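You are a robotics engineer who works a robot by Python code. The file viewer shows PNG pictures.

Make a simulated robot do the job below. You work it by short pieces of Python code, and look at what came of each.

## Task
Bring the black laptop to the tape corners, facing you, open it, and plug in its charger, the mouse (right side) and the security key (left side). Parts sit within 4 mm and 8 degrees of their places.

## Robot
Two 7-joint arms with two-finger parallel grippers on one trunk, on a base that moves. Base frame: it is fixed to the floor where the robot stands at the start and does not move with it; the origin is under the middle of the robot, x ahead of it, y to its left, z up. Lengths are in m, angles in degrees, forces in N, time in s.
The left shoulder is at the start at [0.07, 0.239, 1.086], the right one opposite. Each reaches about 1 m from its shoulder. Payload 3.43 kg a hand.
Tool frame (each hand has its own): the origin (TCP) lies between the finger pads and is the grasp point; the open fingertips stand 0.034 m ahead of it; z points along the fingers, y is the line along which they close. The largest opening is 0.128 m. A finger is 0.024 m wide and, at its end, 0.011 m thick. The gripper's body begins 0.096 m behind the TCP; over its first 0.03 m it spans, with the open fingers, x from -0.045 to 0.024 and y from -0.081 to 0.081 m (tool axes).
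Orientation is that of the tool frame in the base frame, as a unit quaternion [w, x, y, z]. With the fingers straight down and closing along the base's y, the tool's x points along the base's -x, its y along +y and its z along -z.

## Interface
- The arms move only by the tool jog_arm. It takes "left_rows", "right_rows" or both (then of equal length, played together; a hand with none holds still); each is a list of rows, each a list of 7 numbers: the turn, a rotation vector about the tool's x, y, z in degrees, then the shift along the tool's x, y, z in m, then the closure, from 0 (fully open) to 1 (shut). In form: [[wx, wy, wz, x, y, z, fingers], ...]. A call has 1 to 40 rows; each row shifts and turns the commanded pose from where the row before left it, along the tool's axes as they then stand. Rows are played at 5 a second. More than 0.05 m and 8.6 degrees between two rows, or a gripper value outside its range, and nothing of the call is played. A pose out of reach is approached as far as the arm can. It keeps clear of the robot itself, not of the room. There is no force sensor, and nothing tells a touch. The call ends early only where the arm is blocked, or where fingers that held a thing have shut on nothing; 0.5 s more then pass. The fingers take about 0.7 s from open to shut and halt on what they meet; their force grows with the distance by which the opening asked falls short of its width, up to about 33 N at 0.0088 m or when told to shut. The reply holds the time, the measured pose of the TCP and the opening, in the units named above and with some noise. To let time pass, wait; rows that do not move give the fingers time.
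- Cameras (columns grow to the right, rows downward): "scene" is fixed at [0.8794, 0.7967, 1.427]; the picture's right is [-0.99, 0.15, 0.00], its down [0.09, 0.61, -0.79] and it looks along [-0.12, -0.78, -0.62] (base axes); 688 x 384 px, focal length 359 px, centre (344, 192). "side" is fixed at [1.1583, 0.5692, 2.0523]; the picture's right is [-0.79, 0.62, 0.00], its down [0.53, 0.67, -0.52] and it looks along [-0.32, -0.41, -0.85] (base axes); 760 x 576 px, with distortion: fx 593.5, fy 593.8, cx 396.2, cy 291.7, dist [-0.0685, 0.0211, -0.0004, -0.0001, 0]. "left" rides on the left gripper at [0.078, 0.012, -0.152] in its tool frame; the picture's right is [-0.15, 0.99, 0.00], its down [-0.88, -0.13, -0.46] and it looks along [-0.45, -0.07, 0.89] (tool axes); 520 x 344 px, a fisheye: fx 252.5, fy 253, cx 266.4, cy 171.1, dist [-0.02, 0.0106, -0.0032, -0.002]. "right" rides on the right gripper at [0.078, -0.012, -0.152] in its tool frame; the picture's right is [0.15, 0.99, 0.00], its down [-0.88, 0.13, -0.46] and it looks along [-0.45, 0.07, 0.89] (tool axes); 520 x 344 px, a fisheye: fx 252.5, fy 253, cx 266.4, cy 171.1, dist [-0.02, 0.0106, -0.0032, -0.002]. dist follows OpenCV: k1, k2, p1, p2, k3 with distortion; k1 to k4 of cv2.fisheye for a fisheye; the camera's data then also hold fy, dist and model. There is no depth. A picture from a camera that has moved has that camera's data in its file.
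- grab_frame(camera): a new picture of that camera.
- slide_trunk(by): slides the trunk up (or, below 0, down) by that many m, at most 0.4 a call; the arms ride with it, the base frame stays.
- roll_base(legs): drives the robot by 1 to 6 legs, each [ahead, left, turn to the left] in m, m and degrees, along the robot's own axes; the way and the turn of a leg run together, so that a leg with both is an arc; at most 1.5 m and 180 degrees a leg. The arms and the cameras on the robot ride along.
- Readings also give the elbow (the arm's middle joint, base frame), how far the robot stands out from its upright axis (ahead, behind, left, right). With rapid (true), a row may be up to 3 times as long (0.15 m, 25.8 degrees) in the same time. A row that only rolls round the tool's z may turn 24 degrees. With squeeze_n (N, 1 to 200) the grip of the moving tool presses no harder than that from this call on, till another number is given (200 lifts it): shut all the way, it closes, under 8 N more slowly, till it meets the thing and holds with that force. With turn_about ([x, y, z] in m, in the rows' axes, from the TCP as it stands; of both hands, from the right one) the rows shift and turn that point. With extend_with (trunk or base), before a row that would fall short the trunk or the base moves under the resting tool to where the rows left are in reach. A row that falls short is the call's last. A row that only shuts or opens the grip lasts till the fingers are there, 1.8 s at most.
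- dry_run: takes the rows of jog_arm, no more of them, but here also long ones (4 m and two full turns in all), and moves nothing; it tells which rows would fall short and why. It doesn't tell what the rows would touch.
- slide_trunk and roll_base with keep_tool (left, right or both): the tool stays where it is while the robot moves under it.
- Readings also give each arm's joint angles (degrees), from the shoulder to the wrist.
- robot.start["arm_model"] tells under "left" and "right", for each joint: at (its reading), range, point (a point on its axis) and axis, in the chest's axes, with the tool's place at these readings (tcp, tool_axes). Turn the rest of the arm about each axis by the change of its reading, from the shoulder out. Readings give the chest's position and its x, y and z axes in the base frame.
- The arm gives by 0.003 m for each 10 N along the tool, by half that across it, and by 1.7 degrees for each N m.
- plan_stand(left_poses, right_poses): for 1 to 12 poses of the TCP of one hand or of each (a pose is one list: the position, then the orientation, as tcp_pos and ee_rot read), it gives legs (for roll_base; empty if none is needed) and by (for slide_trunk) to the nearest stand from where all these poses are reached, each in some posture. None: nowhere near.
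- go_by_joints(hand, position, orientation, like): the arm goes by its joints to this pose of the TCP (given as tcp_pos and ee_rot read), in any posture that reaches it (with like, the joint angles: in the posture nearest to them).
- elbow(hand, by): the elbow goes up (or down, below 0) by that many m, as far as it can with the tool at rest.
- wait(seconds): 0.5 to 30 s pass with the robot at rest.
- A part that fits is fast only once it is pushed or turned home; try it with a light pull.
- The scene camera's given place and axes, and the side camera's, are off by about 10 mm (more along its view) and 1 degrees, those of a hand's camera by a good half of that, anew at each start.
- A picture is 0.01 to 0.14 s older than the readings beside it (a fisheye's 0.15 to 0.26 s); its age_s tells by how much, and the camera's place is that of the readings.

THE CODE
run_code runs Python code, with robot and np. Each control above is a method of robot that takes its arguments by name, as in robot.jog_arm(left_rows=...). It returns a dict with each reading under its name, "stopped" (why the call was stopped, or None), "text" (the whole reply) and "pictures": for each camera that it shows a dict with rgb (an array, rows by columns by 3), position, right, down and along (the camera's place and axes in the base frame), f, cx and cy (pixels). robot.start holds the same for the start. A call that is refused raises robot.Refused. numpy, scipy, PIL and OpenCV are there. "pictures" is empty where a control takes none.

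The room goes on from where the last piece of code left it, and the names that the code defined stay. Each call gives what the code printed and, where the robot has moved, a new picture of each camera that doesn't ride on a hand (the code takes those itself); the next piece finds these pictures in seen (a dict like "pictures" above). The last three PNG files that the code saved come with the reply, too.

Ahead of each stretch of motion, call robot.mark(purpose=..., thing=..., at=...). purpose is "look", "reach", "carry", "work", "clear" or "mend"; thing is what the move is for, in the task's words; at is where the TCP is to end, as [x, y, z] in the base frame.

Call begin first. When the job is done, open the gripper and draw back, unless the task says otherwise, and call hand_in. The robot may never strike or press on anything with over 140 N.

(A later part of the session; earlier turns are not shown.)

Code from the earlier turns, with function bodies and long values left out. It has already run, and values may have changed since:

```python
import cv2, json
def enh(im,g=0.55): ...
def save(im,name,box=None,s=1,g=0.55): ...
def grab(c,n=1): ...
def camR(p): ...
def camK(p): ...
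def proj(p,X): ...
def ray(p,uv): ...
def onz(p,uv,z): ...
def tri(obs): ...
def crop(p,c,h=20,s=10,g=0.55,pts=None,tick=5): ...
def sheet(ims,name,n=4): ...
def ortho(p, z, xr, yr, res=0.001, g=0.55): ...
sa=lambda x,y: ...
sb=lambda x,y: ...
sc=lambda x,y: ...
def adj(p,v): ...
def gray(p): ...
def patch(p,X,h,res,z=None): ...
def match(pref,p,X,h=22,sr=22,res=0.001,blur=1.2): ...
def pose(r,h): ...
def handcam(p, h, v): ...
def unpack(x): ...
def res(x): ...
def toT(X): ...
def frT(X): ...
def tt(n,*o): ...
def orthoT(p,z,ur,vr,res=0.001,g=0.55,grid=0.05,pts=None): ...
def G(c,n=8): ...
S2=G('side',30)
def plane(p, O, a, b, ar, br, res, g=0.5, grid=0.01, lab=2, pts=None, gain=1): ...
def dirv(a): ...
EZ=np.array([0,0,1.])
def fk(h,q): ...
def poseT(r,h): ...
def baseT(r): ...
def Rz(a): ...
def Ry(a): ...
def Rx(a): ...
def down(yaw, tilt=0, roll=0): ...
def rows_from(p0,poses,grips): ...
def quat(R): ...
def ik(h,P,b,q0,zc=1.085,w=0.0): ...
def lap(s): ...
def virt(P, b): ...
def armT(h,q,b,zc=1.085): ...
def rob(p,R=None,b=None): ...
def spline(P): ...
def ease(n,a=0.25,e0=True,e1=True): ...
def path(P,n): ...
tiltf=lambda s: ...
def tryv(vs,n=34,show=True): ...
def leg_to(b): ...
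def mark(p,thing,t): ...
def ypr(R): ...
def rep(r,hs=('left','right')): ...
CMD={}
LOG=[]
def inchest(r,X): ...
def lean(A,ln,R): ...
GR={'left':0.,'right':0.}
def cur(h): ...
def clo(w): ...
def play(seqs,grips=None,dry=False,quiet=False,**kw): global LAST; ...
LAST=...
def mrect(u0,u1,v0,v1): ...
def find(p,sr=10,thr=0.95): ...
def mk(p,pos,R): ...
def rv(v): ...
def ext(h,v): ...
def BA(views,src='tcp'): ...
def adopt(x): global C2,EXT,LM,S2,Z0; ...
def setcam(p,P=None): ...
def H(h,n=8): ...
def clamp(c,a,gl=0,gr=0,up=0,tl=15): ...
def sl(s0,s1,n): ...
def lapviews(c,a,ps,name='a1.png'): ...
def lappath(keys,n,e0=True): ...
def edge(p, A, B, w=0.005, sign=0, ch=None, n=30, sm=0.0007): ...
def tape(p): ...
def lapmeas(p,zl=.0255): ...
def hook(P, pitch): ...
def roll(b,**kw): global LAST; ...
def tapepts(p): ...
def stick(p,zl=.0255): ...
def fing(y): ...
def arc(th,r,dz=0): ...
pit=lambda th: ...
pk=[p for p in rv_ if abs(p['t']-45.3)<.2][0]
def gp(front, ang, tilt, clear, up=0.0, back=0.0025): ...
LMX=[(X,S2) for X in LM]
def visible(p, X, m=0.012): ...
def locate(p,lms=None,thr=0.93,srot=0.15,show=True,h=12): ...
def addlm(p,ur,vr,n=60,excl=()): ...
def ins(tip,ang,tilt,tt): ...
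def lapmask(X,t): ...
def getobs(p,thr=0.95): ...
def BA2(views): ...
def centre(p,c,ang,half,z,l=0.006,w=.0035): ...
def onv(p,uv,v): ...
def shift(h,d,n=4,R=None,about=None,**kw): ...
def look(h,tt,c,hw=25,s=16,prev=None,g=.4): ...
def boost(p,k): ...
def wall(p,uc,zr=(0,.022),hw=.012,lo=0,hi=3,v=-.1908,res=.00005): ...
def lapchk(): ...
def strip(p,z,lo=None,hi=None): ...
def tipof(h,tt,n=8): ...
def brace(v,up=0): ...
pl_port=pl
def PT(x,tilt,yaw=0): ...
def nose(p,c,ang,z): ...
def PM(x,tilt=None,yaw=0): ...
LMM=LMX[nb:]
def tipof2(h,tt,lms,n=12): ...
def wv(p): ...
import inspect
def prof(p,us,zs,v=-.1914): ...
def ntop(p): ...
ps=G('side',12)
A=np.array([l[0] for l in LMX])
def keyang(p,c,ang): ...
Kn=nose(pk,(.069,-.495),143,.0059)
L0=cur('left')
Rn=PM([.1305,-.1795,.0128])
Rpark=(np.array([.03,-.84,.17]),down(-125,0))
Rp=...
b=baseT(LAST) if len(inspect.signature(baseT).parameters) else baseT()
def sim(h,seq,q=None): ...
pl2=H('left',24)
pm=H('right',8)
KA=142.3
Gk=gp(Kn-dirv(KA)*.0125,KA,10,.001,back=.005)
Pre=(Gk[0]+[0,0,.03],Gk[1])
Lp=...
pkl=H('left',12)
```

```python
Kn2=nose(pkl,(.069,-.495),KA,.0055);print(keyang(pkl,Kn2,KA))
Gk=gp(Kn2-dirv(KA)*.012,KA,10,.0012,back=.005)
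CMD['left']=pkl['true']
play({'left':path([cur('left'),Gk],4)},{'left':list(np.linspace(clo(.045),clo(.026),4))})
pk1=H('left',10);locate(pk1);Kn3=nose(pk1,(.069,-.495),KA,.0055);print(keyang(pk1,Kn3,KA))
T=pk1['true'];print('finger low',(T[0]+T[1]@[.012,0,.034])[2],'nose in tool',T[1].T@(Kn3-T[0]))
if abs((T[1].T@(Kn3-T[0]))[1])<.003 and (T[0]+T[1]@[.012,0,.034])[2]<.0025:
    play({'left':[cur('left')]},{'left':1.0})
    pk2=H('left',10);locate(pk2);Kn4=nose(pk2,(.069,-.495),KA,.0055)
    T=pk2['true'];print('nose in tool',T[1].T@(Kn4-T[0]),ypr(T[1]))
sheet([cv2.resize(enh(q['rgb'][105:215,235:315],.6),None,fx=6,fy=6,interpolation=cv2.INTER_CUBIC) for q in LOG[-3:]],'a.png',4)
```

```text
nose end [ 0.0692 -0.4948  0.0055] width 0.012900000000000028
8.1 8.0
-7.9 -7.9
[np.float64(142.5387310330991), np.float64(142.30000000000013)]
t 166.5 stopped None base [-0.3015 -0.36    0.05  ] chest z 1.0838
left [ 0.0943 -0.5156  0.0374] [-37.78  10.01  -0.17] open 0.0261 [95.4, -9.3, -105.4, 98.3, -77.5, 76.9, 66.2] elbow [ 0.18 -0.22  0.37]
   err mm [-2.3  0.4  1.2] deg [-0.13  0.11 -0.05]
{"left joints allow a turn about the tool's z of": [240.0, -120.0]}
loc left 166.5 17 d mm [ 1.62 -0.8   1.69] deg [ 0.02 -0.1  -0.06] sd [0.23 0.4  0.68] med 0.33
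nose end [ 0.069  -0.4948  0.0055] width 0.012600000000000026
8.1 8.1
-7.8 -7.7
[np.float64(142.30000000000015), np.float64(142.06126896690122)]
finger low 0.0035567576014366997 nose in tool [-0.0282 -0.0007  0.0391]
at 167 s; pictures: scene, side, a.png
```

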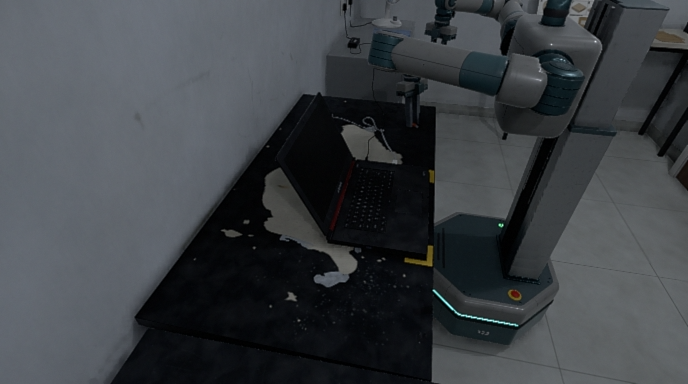

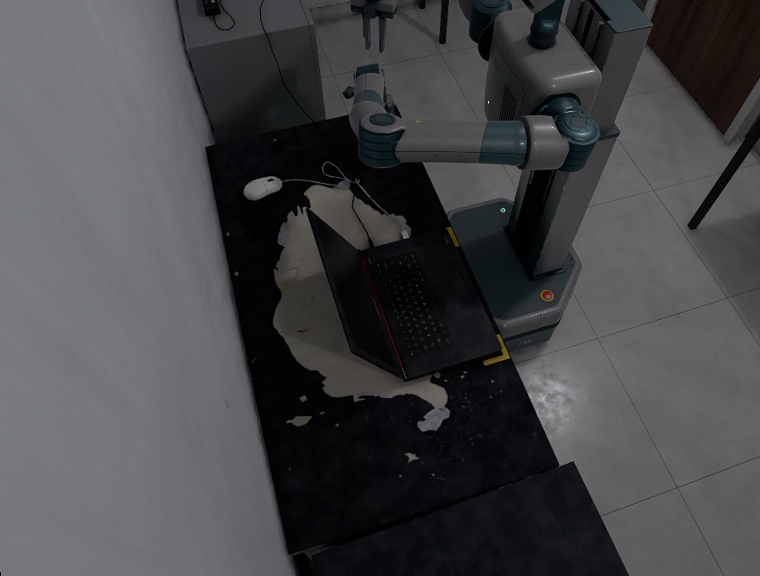

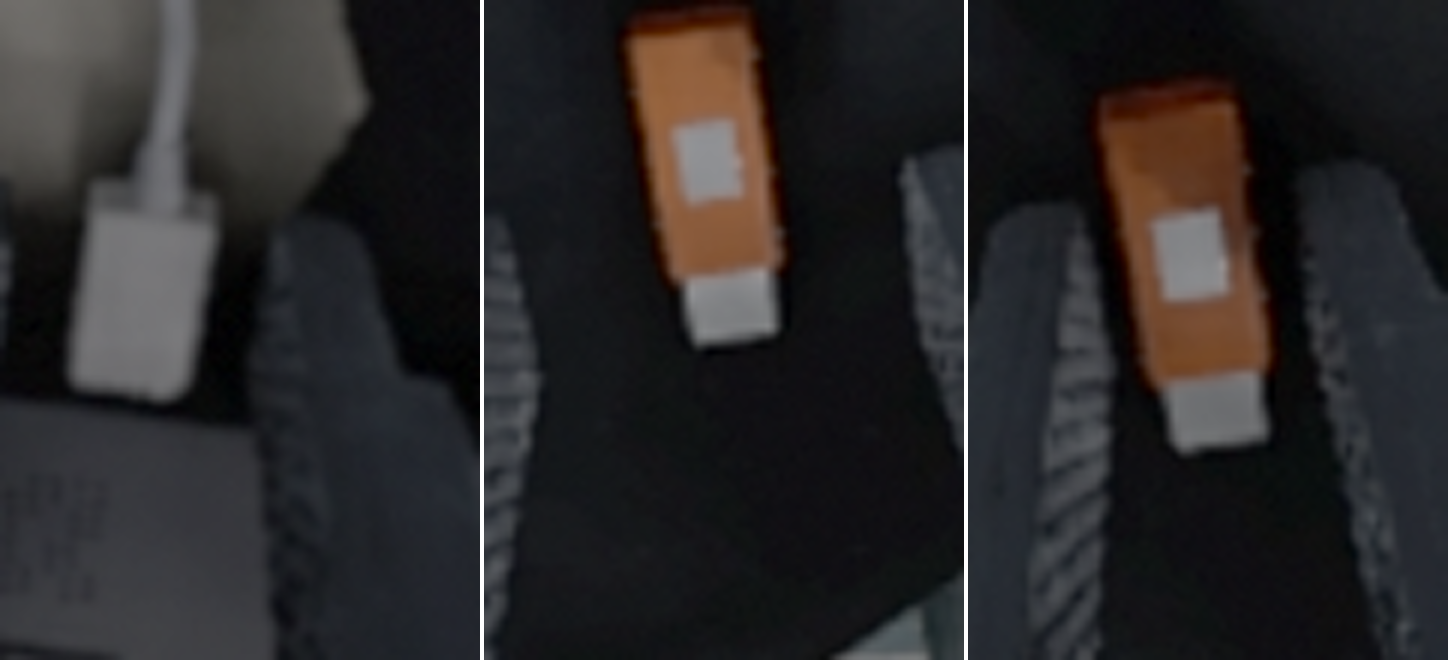

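```python
G2=(cur('left')[0]+[0,0,-.003],cur('left')[1])
play({'left':path([cur('left'),G2],2)+[G2]},{'left':[clo(.023),clo(.02),1.0]})
pk2=H('left',10);locate(pk2);Kn4=nose(pk2,(.069,-.495),KA,.0055);print(keyang(pk2,Kn4,KA))
T=pk2['true'];print('finger low',(T[0]+T[1]@[.012,0,.034])[2],'nose in tool',T[1].T@(Kn4-T[0]),ypr(T[1]))
sheet([cv2.resize(enh(q['rgb'][105:215,235:315],.6),None,fx=6,fy=6,interpolation=cv2.INTER_CUBIC) for q in LOG[-2:]],'a.png',4)
for q in (pl_port,pl2): print('wall top',[edge(q,(a,.192,.0184),(a+.02,.192,.0184),w=.005)[1] for a in(.14,.16,.18)],toT(q['position']))
```

```text
t 167.5 stopped None base [-0.3015 -0.36    0.05  ] chest z 1.0846
left [ 0.0945 -0.5159  0.0374] [-37.78  10.07  -0.07] open 0.0148 [95.3, -9.4, -105.4, 98.0, -77.5, 77.0, 66.0] elbow [ 0.18 -0.22  0.37]
   err mm [-2.1  0.2  4.2] deg [-0.02  0.09 -0.06]
{"left joints allow a turn about the tool's z of": [240.0, -120.0]}
loc left 167.5 15 d mm [ 1.32 -0.6  -1.08] deg [ 0.07 -0.07 -0.08] sd [0.25 0.45 0.73] med 0.45
nose end [ 0.0687 -0.4955  0.0055] width 0.01250000000000006
7.4 8.2
-7.1 -7.7
[np.float64(140.3908475670037), np.float64(143.7320961841646)]
finger low 0.0007705526402475293 nose in tool [-0.0283  0.0001  0.0363] [-37.83  10.05   0.03]
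wall top [np.float64(0.19300000000000003), np.float64(0.19340000000000002), np.float64(0.19350000000000003)] [0.1853 0.292  0.1861]
wall top [np.float64(0.19110000000000002), np.float64(0.1915), np.float64(0.1917)] [0.1855 0.2789 0.1812]
at 168 s; pictures: scene, side, a.png
```

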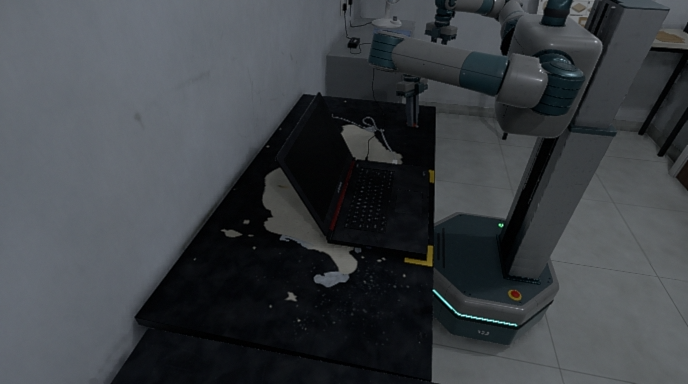

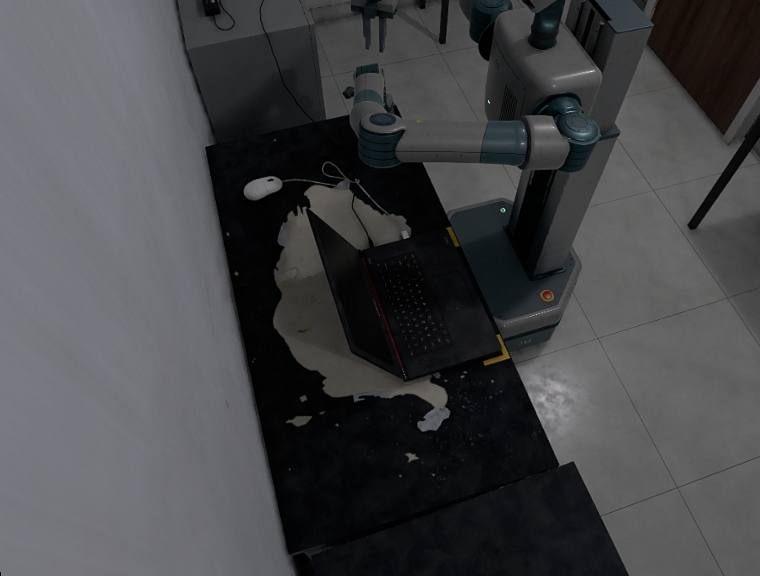

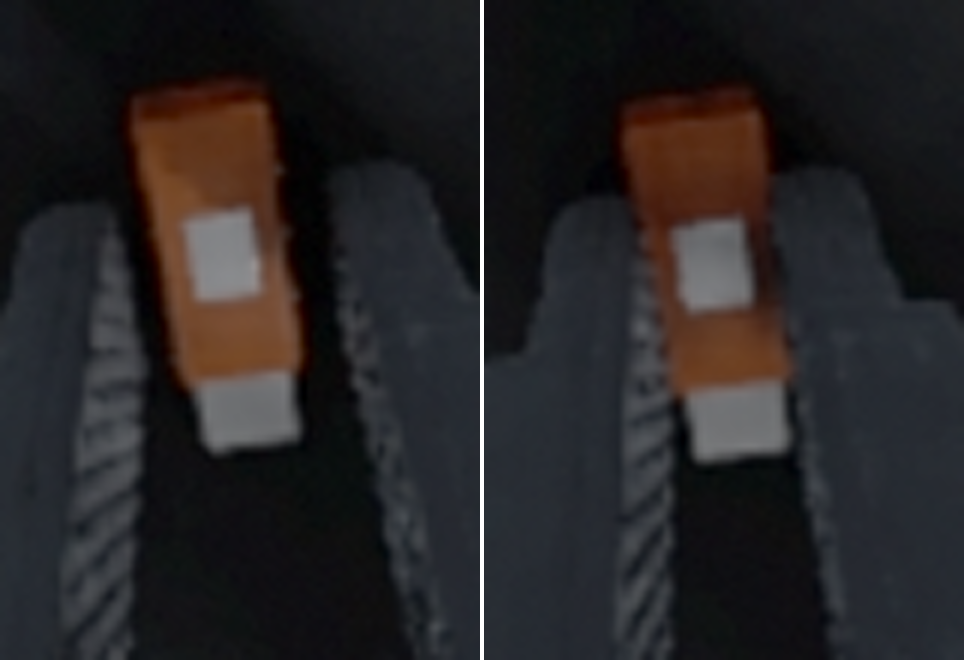

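```python
tipK=T[1].T@(Kn4-[0,0,.00225]-T[0]);TK=10.05
def PK(x,tilt=None):
    R=down(90.6,TK if tilt is None else tilt);return np.array(x)-R@tipK,R
RRb=down(-89.5,0)
def braceR(v,up=0): return (np.array([.148,v,Z0+.008+up])-RRb@[-.012,0,.034],RRb)
L0=cur('left');XK=np.array([.1570,.202,.012])
Lp=path([L0,(L0[0]+[0,.003,.05],L0[1]),(np.array([.095,-.42,.13]),down(-27,10)),(np.array([.11,-.13,.15]),down(24,10)),(np.array([.145,.16,.13]),down(78,10)),PK(XK+[0,.008,.04]),PK(XK)],35)
R0=cur('right')
Rp=[R0]*5+path([R0,(np.array([.09,-.6,.17]),down(-110,0)),(np.array([.135,-.30,.14]),down(-94,0)),braceR(-.203,.045),braceR(-.199)],30)
print('max v',max((P[0]+P[1]@[-.012,0,.034])[1] for P in Rp),[((P[0]+P[1]@tipK)*1000).round() for P in Lp[-7:]])
if play({'left':Lp,'right':Rp},dry=True):
    mark('carry','security key',PK([.157,.179,.009])[0])
    play({'left':Lp,'right':Rp},{'right':[GR['right']]*8+list(np.linspace(GR['right'],clo(.08),6))})
    pr2=H('right',8);locate(pr2,LMM)
    p=H('left',16);locate(p);T=p['true'];print('tip',((T[0]+T[1]@tipK)*1000).round(1),ypr(T[1]))
    def wl(p): return [plane(p,[0,.1912,0],[1,0,0],EZ,(.143,.171),(-.006,.022),.00005,gain=g_,grid=.002,g=.7) for g_ in(12,2)]
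    sheet(wl(p),'b.png',2)
    sheet([cv2.resize(enh(q['rgb'],.5),None,fx=1.5,fy=1.5,interpolation=cv2.INTER_CUBIC) for q in(p,pr2)],'a.png',2)
```

```text
max v -0.199 [array([151., 186.,  78.]), array([156., 204.,  65.]), array([157., 210.,  52.]), array([157., 209.,  38.]), array([157., 206.,  24.]), array([157., 203.,  15.]), array([157., 202.,  12.])]
35 rows, max 6.0 0.037 every row is in reach
t 175.6 stopped None base [-0.3015 -0.36    0.05  ] chest z 1.0865
left [0.1559 0.2357 0.0427] [90.64  9.99  0.17] open 0.0147 [102.2, 86.9, -112.3, 98.2, -80.9, 78.1, 100.0] elbow [-0.18  0.31  0.34]
   err mm [-0.7 -0.5 -2.4] deg [0.06 0.17 0.02]
right [ 0.15   -0.2118  0.04  ] [-89.95   0.47   0.33] open 0.0801 [83.3, -2.2, -92.5, 101.0, 82.2, -88.7, 13.4] elbow [ 0.19 -0.55  0.29]
   err mm [ 1.9 -0.8 -1.4] deg [ 0.47 -0.33 -0.45]
{"left joints allow a turn about the tool's z of": [270.0, -70.0], "right joints allow a turn about the tool's z of": [160.0, -180.0]}
loc right 175.6 22 d mm [ 0.02  2.33 -1.64] deg [ 0.02 -0.11 -0.05] sd [0.26 0.13 0.2 ] med 0.76
loc left 175.6 13 d mm [ 0.86  2.85 -0.62] deg [-0.01 -0.    0.07] sd [0.22 0.22 0.41] med 0.18
tip [157.1 204.3   9. ] [90.71 10.    0.17]
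at 176 s; pictures: scene, side, b.png, a.png
```

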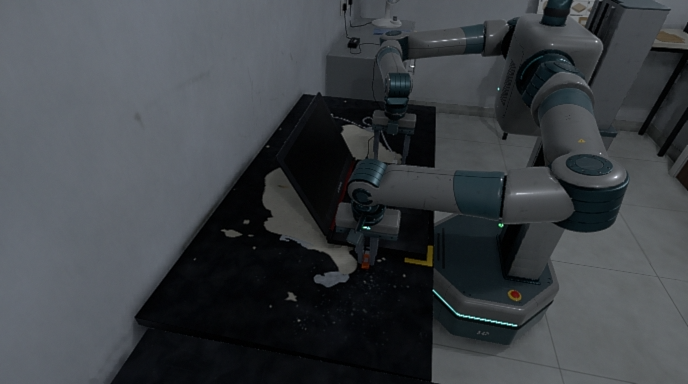

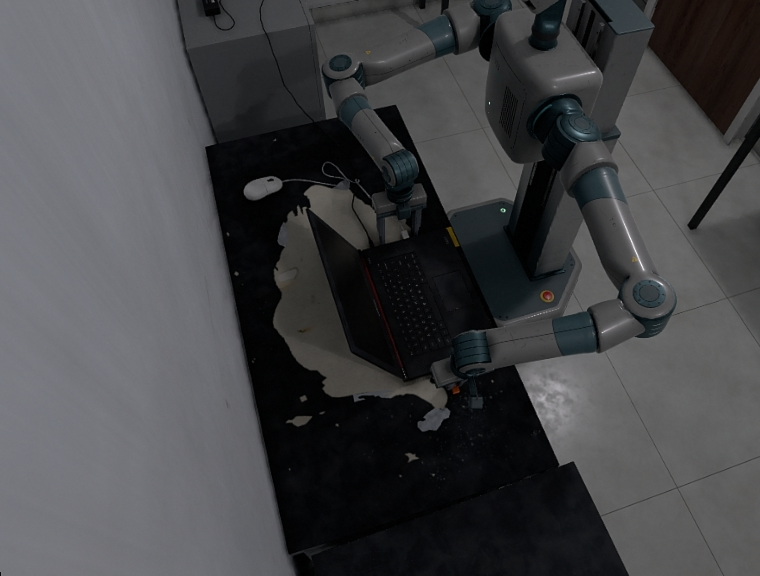

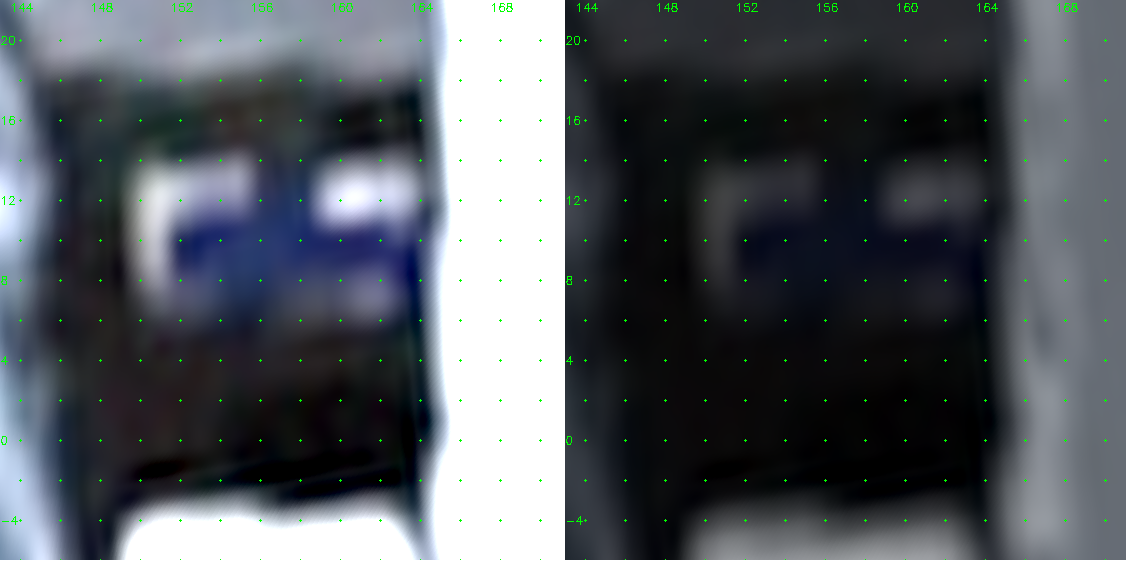

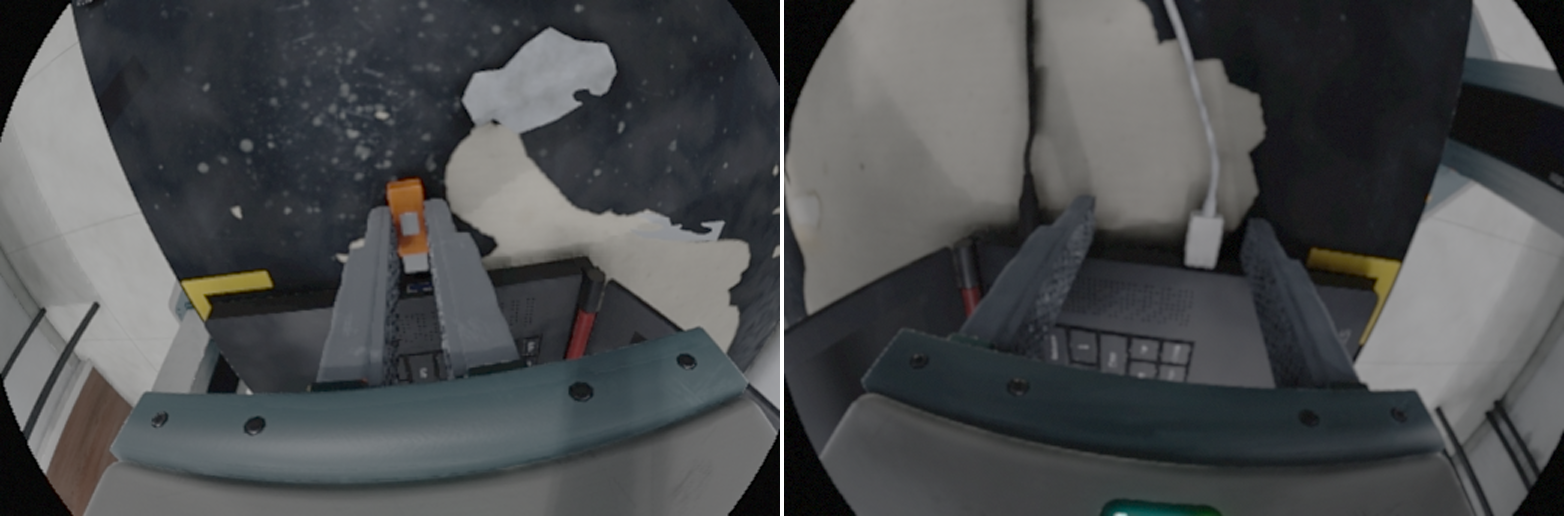

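```python
pK0=p
n0=len(LMX);addlm(pK0,(0.01,.36),(.2,.45),50,excl=[(.13,.185,.19,.27)]);LMK=LMX[n0:]
def ktop(p):
    zs=np.arange(.024,-.008,-.0001);a=prof(p,np.arange(.1525,.1615,.0005),zs,.1912).mean(1)
    top=zs[np.argmax(a<(a[20]+a[zs>.015].min())/2)];b=a.copy();b[zs>.016]=0;k=np.argmax(b>30);lev=a[min(k+30,len(a)-1)];nt=zs[np.argmax(b>lev/2)]
    us=np.arange(.148,.1655,.0001);c=prof(p,us,np.array([nt-.002,nt-.003]),.1912).mean(0);l=us[np.argmax(c>c[60:120].mean()/2)]
    print('lap top %.2f nose top %.2f  left edge %.2f'%(top*1e3,nt*1e3,l*1e3))
ktop(p)
XK=XK+[0,-.0112,.0011]
mark('work','security key',PK([.157,.179,.0095])[0])
play({'left':path([cur('left'),PK(XK)],4),'right':path([cur('right'),braceR(-.192)],4)})
p,x=tipof2('left',tipK,LMK,16);ktop(p);sheet(wl(p),'b.png',2)
```

```text
added 50
lap top 18.20 nose top -4.70  left edge 149.50
t 177.0 stopped None base [-0.3015 -0.3601  0.05  ] chest z 1.0865
left [0.1569 0.2239 0.0432] [90.8  10.47  0.1 ] open 0.0147 [101.9, 86.7, -111.9, 99.6, -80.8, 77.7, 101.5] elbow [-0.18  0.31  0.34]
   err mm [ 0.3 -1.1 -3. ] deg [-0.42  0.09  0.18]
right [ 0.1494 -0.2052  0.0388] [-89.38  -0.04   0.25] open 0.0803 [83.3, -3.2, -92.5, 99.8, 82.6, -89.1, 12.6] elbow [ 0.19 -0.54  0.29]
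   err mm [ 1.3 -1.2 -2.6] deg [-0.04 -0.25  0.12]
{"left joints allow a turn about the tool's z of": [270.0, -70.0], "right joints allow a turn about the tool's z of": [160.0, -180.0]}
loc left 177.0 38 d mm [0.18 2.35 0.96] deg [ 0.26 -0.02 -0.12] sd [0.09 0.14 0.15] med 0.25
tip [157.5 192.   11.2] [90.68 10.21  0.08] err [ 0.3 -1.1 -3. ]
lap top 18.50 nose top 13.10  left edge 150.90
at 177 s; pictures: scene, side, b.png
```

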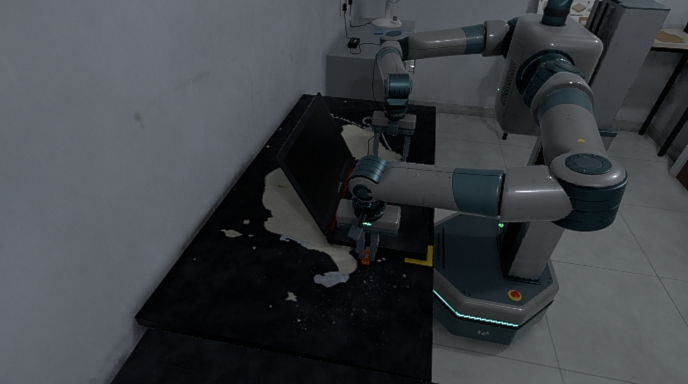

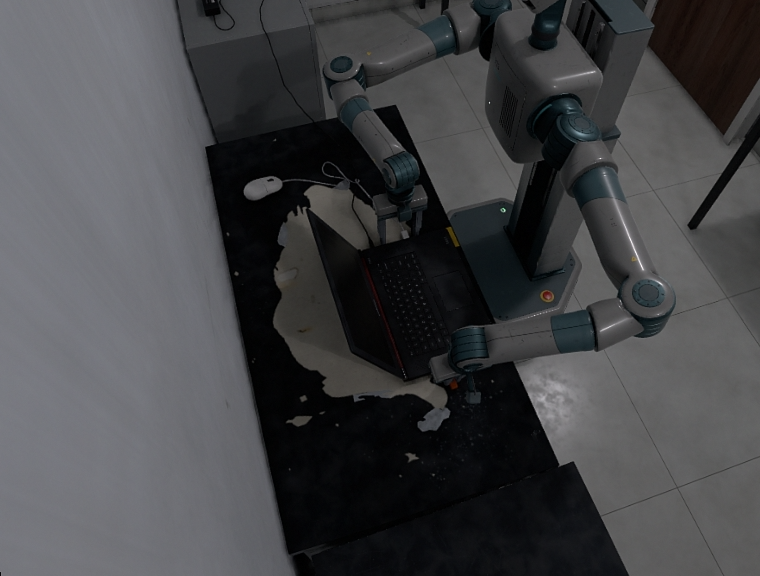

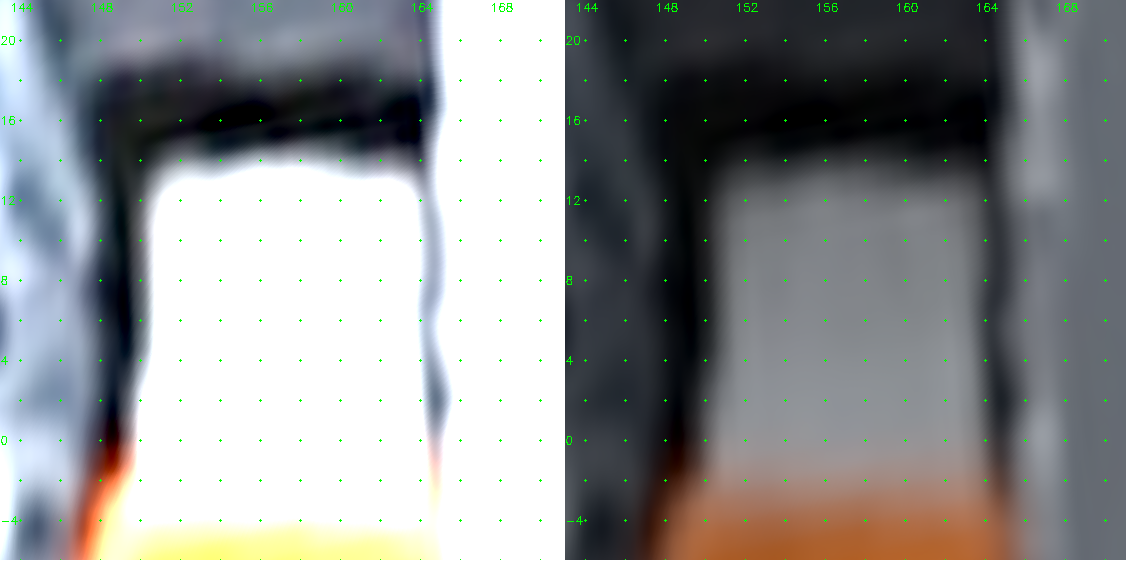

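```python
X1=XK+[-.0002,-.0008,-.0012];XK=X1+[0,-.0022,-.0003]
play({'left':path([cur('left'),PK(X1),PK(XK)],5)})
p,x=tipof2('left',tipK,LMK,16);ktop(p);sheet(wl(p),'b.png',2)
```

```text
t 178.1 stopped None base [-0.3015 -0.36    0.05  ] chest z 1.0865
left [0.1557 0.2242 0.0421] [90.96 10.32  0.14] open 0.0147 [101.8, 86.8, -112.0, 99.9, -81.0, 77.5, 101.9] elbow [-0.18  0.31  0.34]
   err mm [-0.6  2.1 -2.6] deg [-0.27  0.14  0.34]
{"left joints allow a turn about the tool's z of": [270.0, -70.0]}
loc left 178.1 37 d mm [0.8  1.31 0.12] deg [ 0.01 -0.12 -0.21] sd [0.08 0.1  0.13] med 0.21
tip [157.  191.1   9.3] [90.73 10.31  0.02] err [-0.6  2.1 -2.6]
lap top 18.30 nose top 13.00  left edge 150.50
at 178 s; pictures: scene, side, b.png
```

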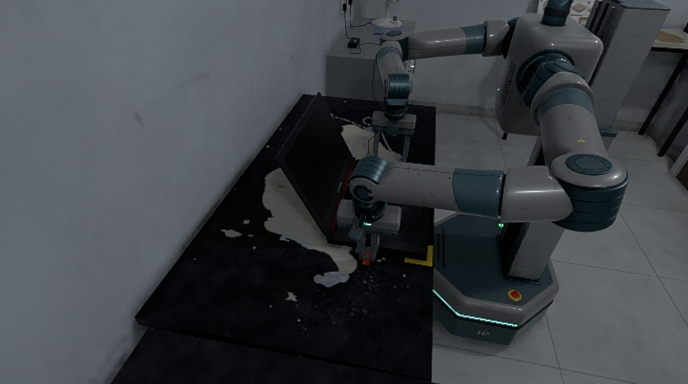

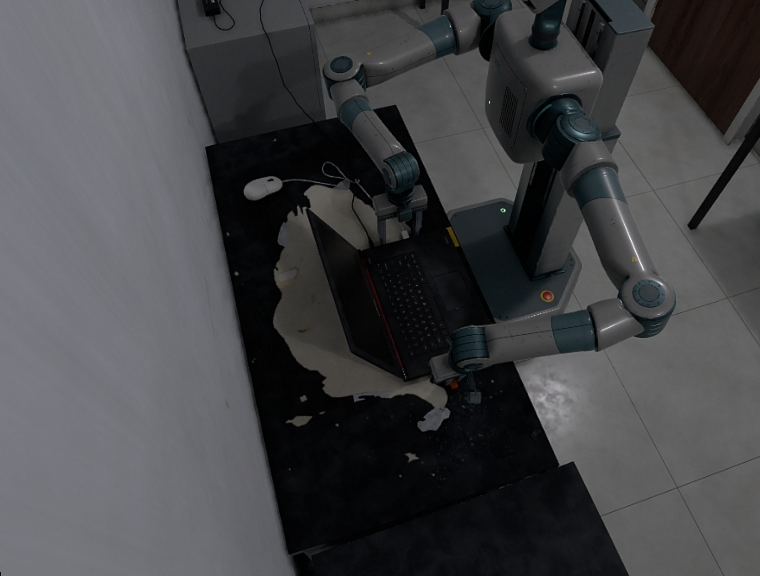

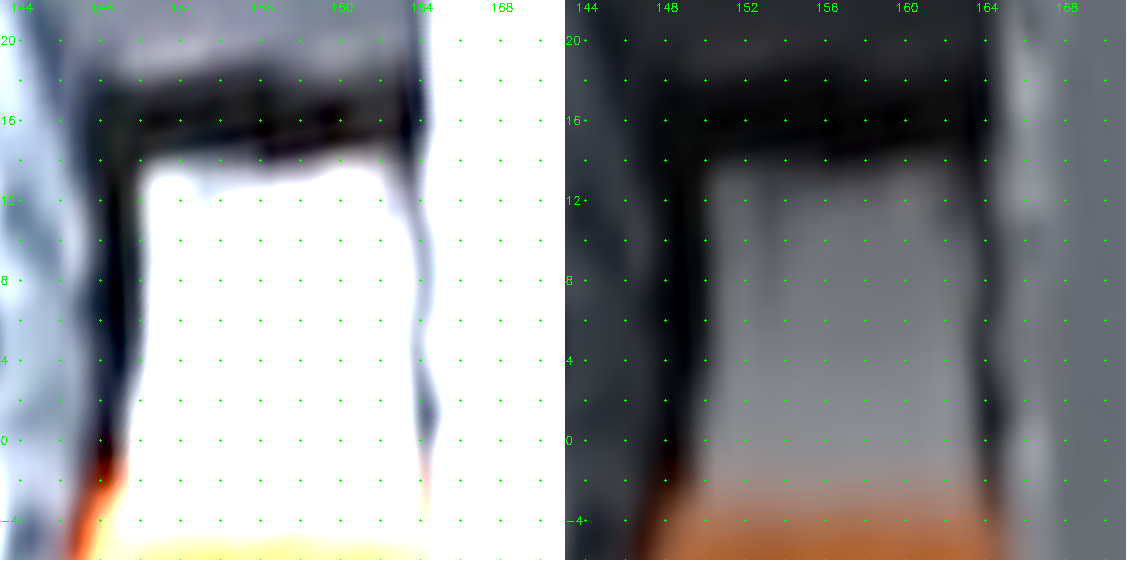

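```python
XK=XK+[.0002,.0005,.0012]
play({'left':path([cur('left'),PK(XK)],4)})
p,x=tipof2('left',tipK,LMK,16);ktop(p);sheet(wl(p),'b.png',2)
```

```text
t 178.9 stopped None base [-0.3014 -0.36    0.05  ] chest z 1.0864
left [0.1558 0.2241 0.0422] [90.65 10.09  0.23] open 0.0147 [101.8, 86.8, -111.9, 100.1, -81.3, 77.6, 102.1] elbow [-0.18  0.31  0.34]
   err mm [-0.8  1.5 -3.7] deg [-0.04  0.23  0.01]
{"left joints allow a turn about the tool's z of": [270.0, -70.0]}
loc left 178.9 37 d mm [0.77 1.23 0.22] deg [ 0.06 -0.17  0.16] sd [0.09 0.1  0.13] med 0.24
tip [157.  191.1   9.3] [90.78 10.03  0.06] err [-0.8  1.5 -3.7]
lap top 18.30 nose top 13.00  left edge 150.50
at 179 s; pictures: scene, side, b.png
```

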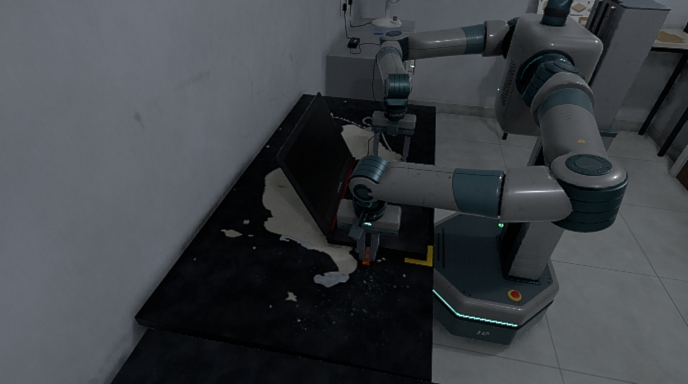

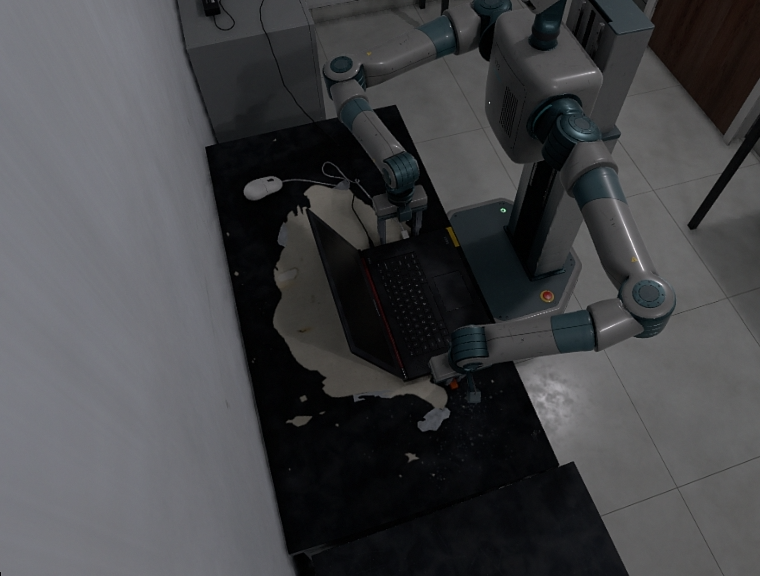

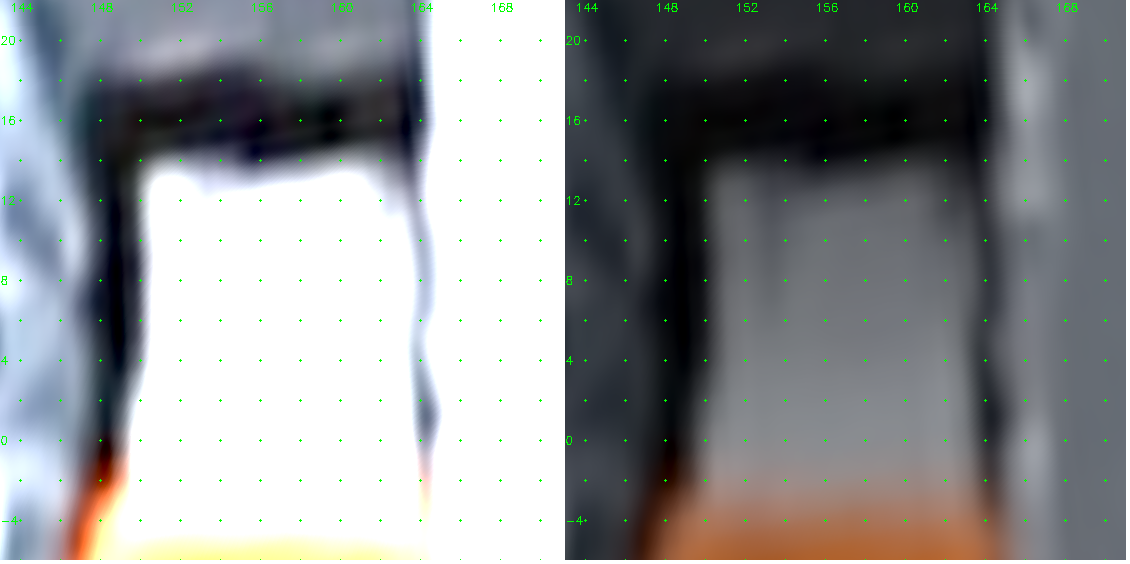

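```python
XK=XK+[.0001,.0003,.0010]
play({'left':path([cur('left'),PK(XK)],3)})
p,x=tipof2('left',tipK,LMK,16);ktop(p);sheet(wl(p),'b.png',2);print(XK)
```

```text
t 179.8 stopped None base [-0.3015 -0.3601  0.05  ] chest z 1.0864
left [0.1556 0.2236 0.0437] [90.74 10.24  0.22] open 0.0147 [101.8, 86.8, -111.8, 100.1, -81.1, 77.7, 102.0] elbow [-0.18  0.31  0.34]
   err mm [-1.   0.7 -3.2] deg [-0.19  0.21  0.11]
{"left joints allow a turn about the tool's z of": [270.0, -70.0]}
loc left 179.8 37 d mm [ 1.01  1.82 -0.85] deg [ 0.07 -0.07  0.  ] sd [0.08 0.11 0.13] med 0.22
tip [157.  191.1   9.9] [90.73 10.17  0.14] err [-1.   0.7 -3.2]
lap top 18.40 nose top 13.00  left edge 150.70
[0.1571 0.1886 0.0138]
at 180 s; pictures: scene, side, b.png
```

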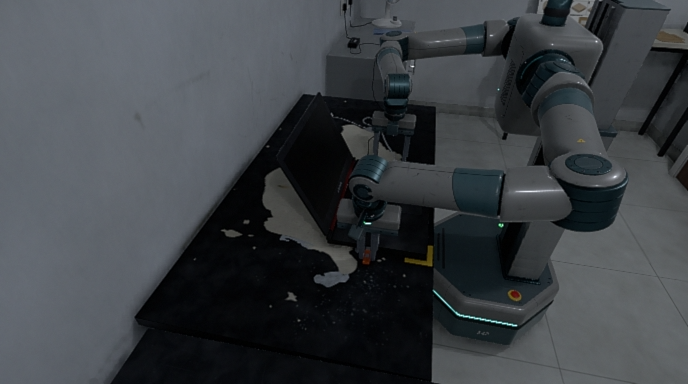

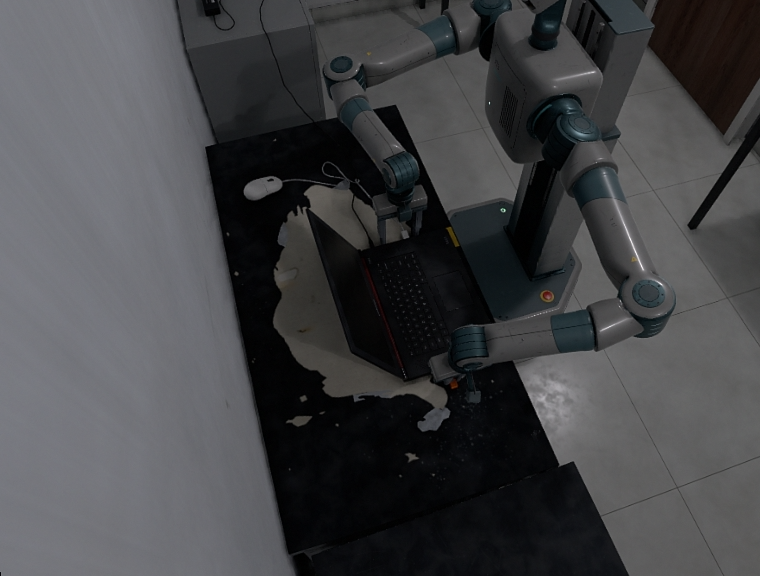

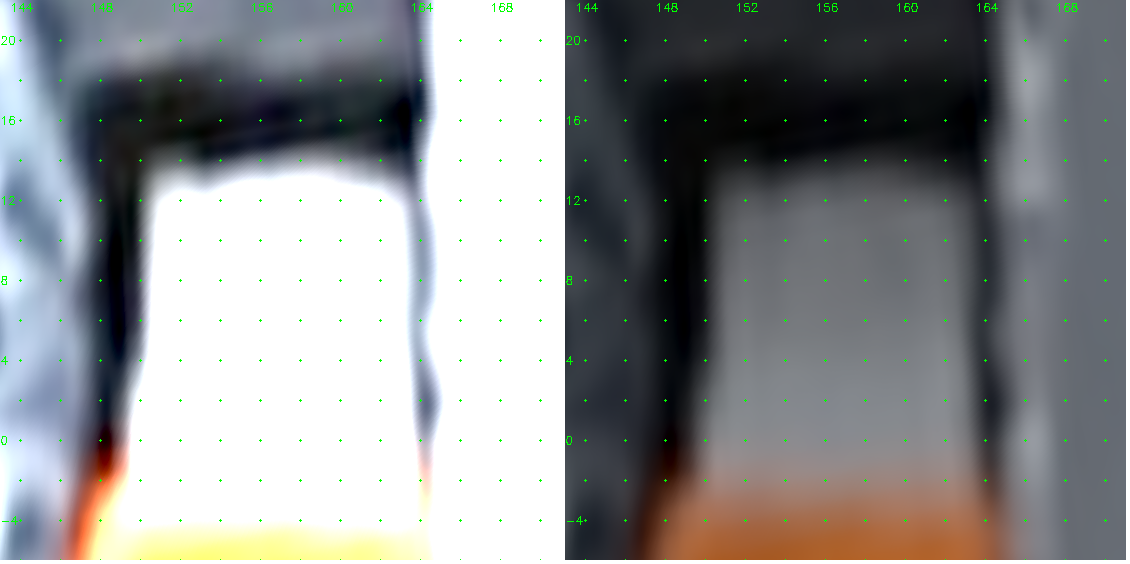

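```python
XK=XK+[0,-.003,.0003]
play({'left':path([cur('left'),PK(XK)],3)})
p,x=tipof2('left',tipK,LMK,16);ktop(p);sheet(wl(p),'b.png',2);print(XK)
```

```text
t 180.5 stopped None base [-0.3015 -0.36    0.05  ] chest z 1.0865
left [0.1556 0.2212 0.0437] [90.75 10.01  0.34] open 0.0147 [101.7, 86.6, -111.7, 100.5, -81.3, 77.8, 102.6] elbow [-0.18  0.31  0.34]
   err mm [-1.   1.4 -3.5] deg [0.03 0.33 0.09]
{"left joints allow a turn about the tool's z of": [270.0, -70.0]}
loc left 180.5 37 d mm [ 1.18  1.67 -0.38] deg [-0.02 -0.14 -0.06] sd [0.09 0.1  0.13] med 0.22
tip [157.2 188.7  10.2] [90.67 10.03  0.2 ] err [-1.   1.4 -3.5]
lap top 18.40 nose top 12.90  left edge 150.70
[0.1571 0.1856 0.0141]
at 181 s; pictures: scene, side, b.png
```

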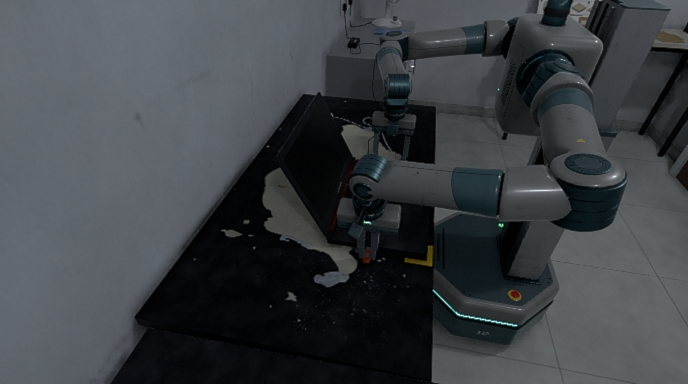

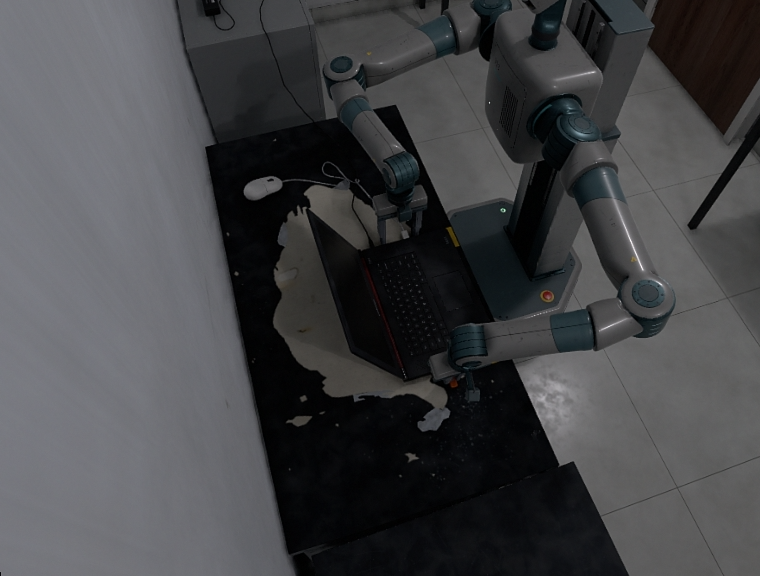

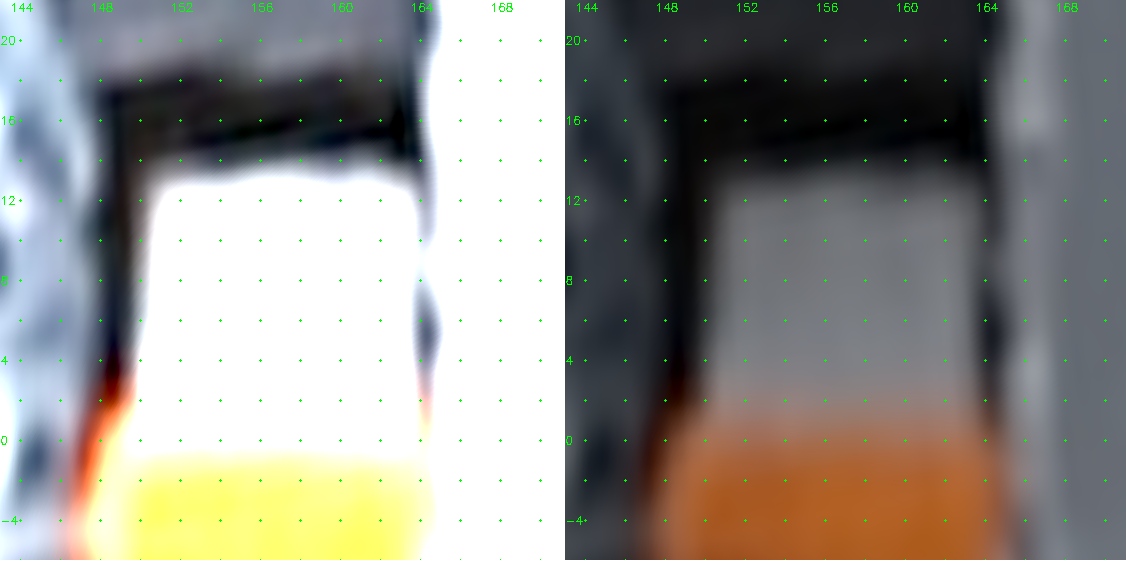

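```python
XK=np.array([.1572,.1698,.0138])
play({'left':path([cur('left'),PK(XK,TK+.8)],8),'right':[cur('right')]*2+path([cur('right'),braceR(-.1865)],6)})
p,x=tipof2('left',tipK,LMK,16);ktop(p)
sheet([cv2.resize(enh(q['rgb'][105:215,235:315],.6),None,fx=6,fy=6,interpolation=cv2.INTER_CUBIC) for q in LOG[-2:]],'a.png',4)
```

```text
t 182.3 stopped None base [-0.3015 -0.36    0.05  ] chest z 1.087
left [0.1563 0.2124 0.0442] [90.91  9.76  0.31] open 0.0147 [101.3, 86.3, -111.4, 101.9, -82.0, 77.6, 104.5] elbow [-0.18  0.31  0.33]
   err mm [-0.4  7.9 -2.2] deg [1.08 0.32 0.25]
right [ 0.1496 -0.2046  0.0389] [-89.13  -1.02   0.26] open 0.0808 [83.4, -3.7, -92.6, 99.0, 83.0, -89.8, 12.1] elbow [ 0.19 -0.54  0.29]
   err mm [ 1.5 -6.1 -2.5] deg [-1.02 -0.27  0.37]
{"left joints allow a turn about the tool's z of": [270.0, -60.0], "right joints allow a turn about the tool's z of": [160.0, -180.0]}
loc left 182.3 33 d mm [ 0.48  1.04 -0.4 ] deg [ 0.11 -0.25 -0.25] sd [0.1  0.13 0.16] med 0.22
tip [157.2 179.5  10.5] [90.62  9.65  0.05] err [-0.4  7.9 -2.2]
lap top 18.60 nose top 13.60  left edge 148.90
at 182 s; pictures: scene, side, a.png
```

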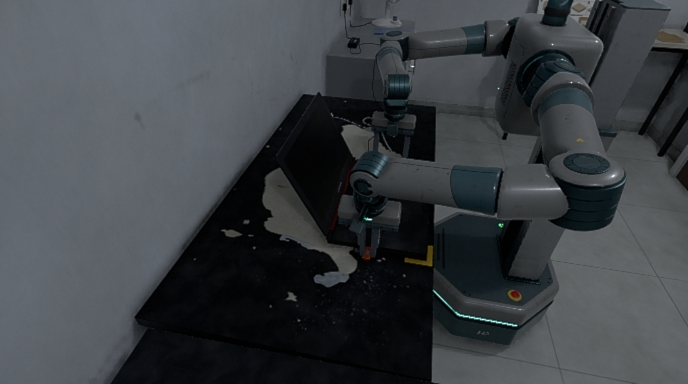

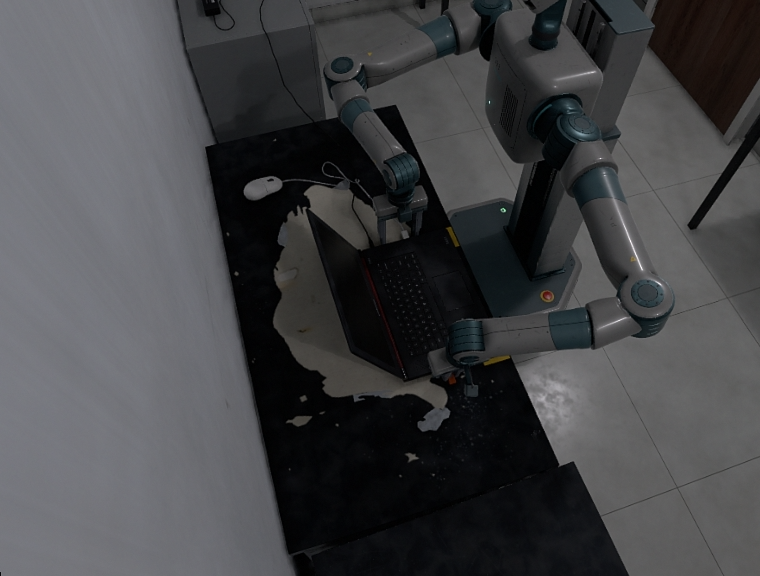

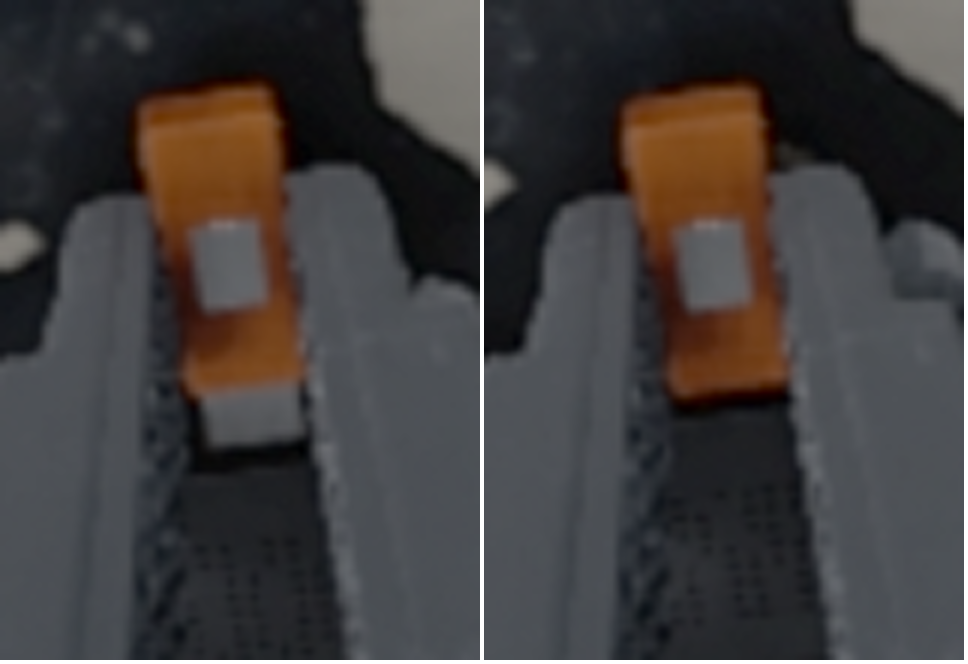

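```python
XK=np.array([.1572,.1832,.0130])
play({'left':path([cur('left'),PK(XK,TK-.5)],6),'right':path([cur('right'),braceR(-.197)],5)})
p,x=tipof2('left',tipK,LMK,16);ktop(p)
sheet([cv2.resize(enh(q['rgb'][105:215,235:315],.6),None,fx=6,fy=6,interpolation=cv2.INTER_CUBIC) for q in LOG[-2:]],'a.png',4)
pl3=p;pr3=H('right',12);locate(pr3,LMM)
print('left wall',[round(edge(pl3,(a,.192,.0184),(a+.02,.192,.0184),w=.004)[1]*1e3,1) for a in(.03,.06,.09,.21,.23)])
print('right wall',[round(edge(pr3,(a,-.192,.0184),(a+.02,-.192,.0184),w=.004)[1]*1e3,1) for a in(.03,.06,.15,.235)])
sheet([orthoT(pl3,.0184,(-.01,.1),(.12,.23),.0002,g=.4,grid=.01,pts=[(.0132,.1953)]),orthoT(pr3,.0184,(-.01,.1),(-.23,-.12),.0002,g=.4,grid=.01,pts=[(.0132,-.1931)]),orthoT(pl3,Z0,(-.01,.1),(.12,.23),.0002,g=.4,grid=.01,pts=[(.0132,.1953)]),orthoT(pr3,Z0,(-.01,.1),(-.23,-.12),.0002,g=.4,grid=.01,pts=[(.0132,-.1931)])],'b.png',2)
```

```text
t 183.8 stopped None base [-0.3015 -0.3601  0.05  ] chest z 1.0869
left [0.1565 0.2129 0.0439] [90.5  10.27  0.35] open 0.0147 [101.0, 86.5, -111.0, 101.5, -81.3, 77.6, 103.5] elbow [-0.18  0.31  0.34]
   err mm [-0.3 -4.2 -2.5] deg [-0.72  0.34 -0.16]
right [ 0.1498 -0.2069  0.0387] [-89.7    0.06   0.32] open 0.0804 [83.2, -2.6, -92.4, 100.4, 82.4, -89.0, 13.1] elbow [ 0.19 -0.55  0.29]
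   err mm [ 1.7  2.1 -2.7] deg [ 0.06 -0.32 -0.2 ]
{"left joints allow a turn about the tool's z of": [270.0, -60.0], "right joints allow a turn about the tool's z of": [160.0, -180.0]}
loc left 183.8 33 d mm [ 0.54  0.95 -0.51] deg [ 0.02 -0.08  0.07] sd [0.09 0.1  0.14] med 0.24
tip [157.2 179.5  10.4] [90.56 10.25  0.27] err [-0.3 -4.2 -2.5]
lap top 18.50 nose top 13.30  left edge 148.90
loc right 183.8 24 d mm [ 0.65 -1.21 -0.45] deg [-0.01  0.04 -0.23] sd [0.24 0.13 0.19] med 0.66
left wall [np.float64(189.8), np.float64(190.4), np.float64(190.6), np.float64(191.8), np.float64(191.7)]
right wall [np.float64(-193.6), np.float64(-193.4), np.float64(-192.0), np.float64(-190.8)]
at 184 s; pictures: scene, side, a.png, b.png
```

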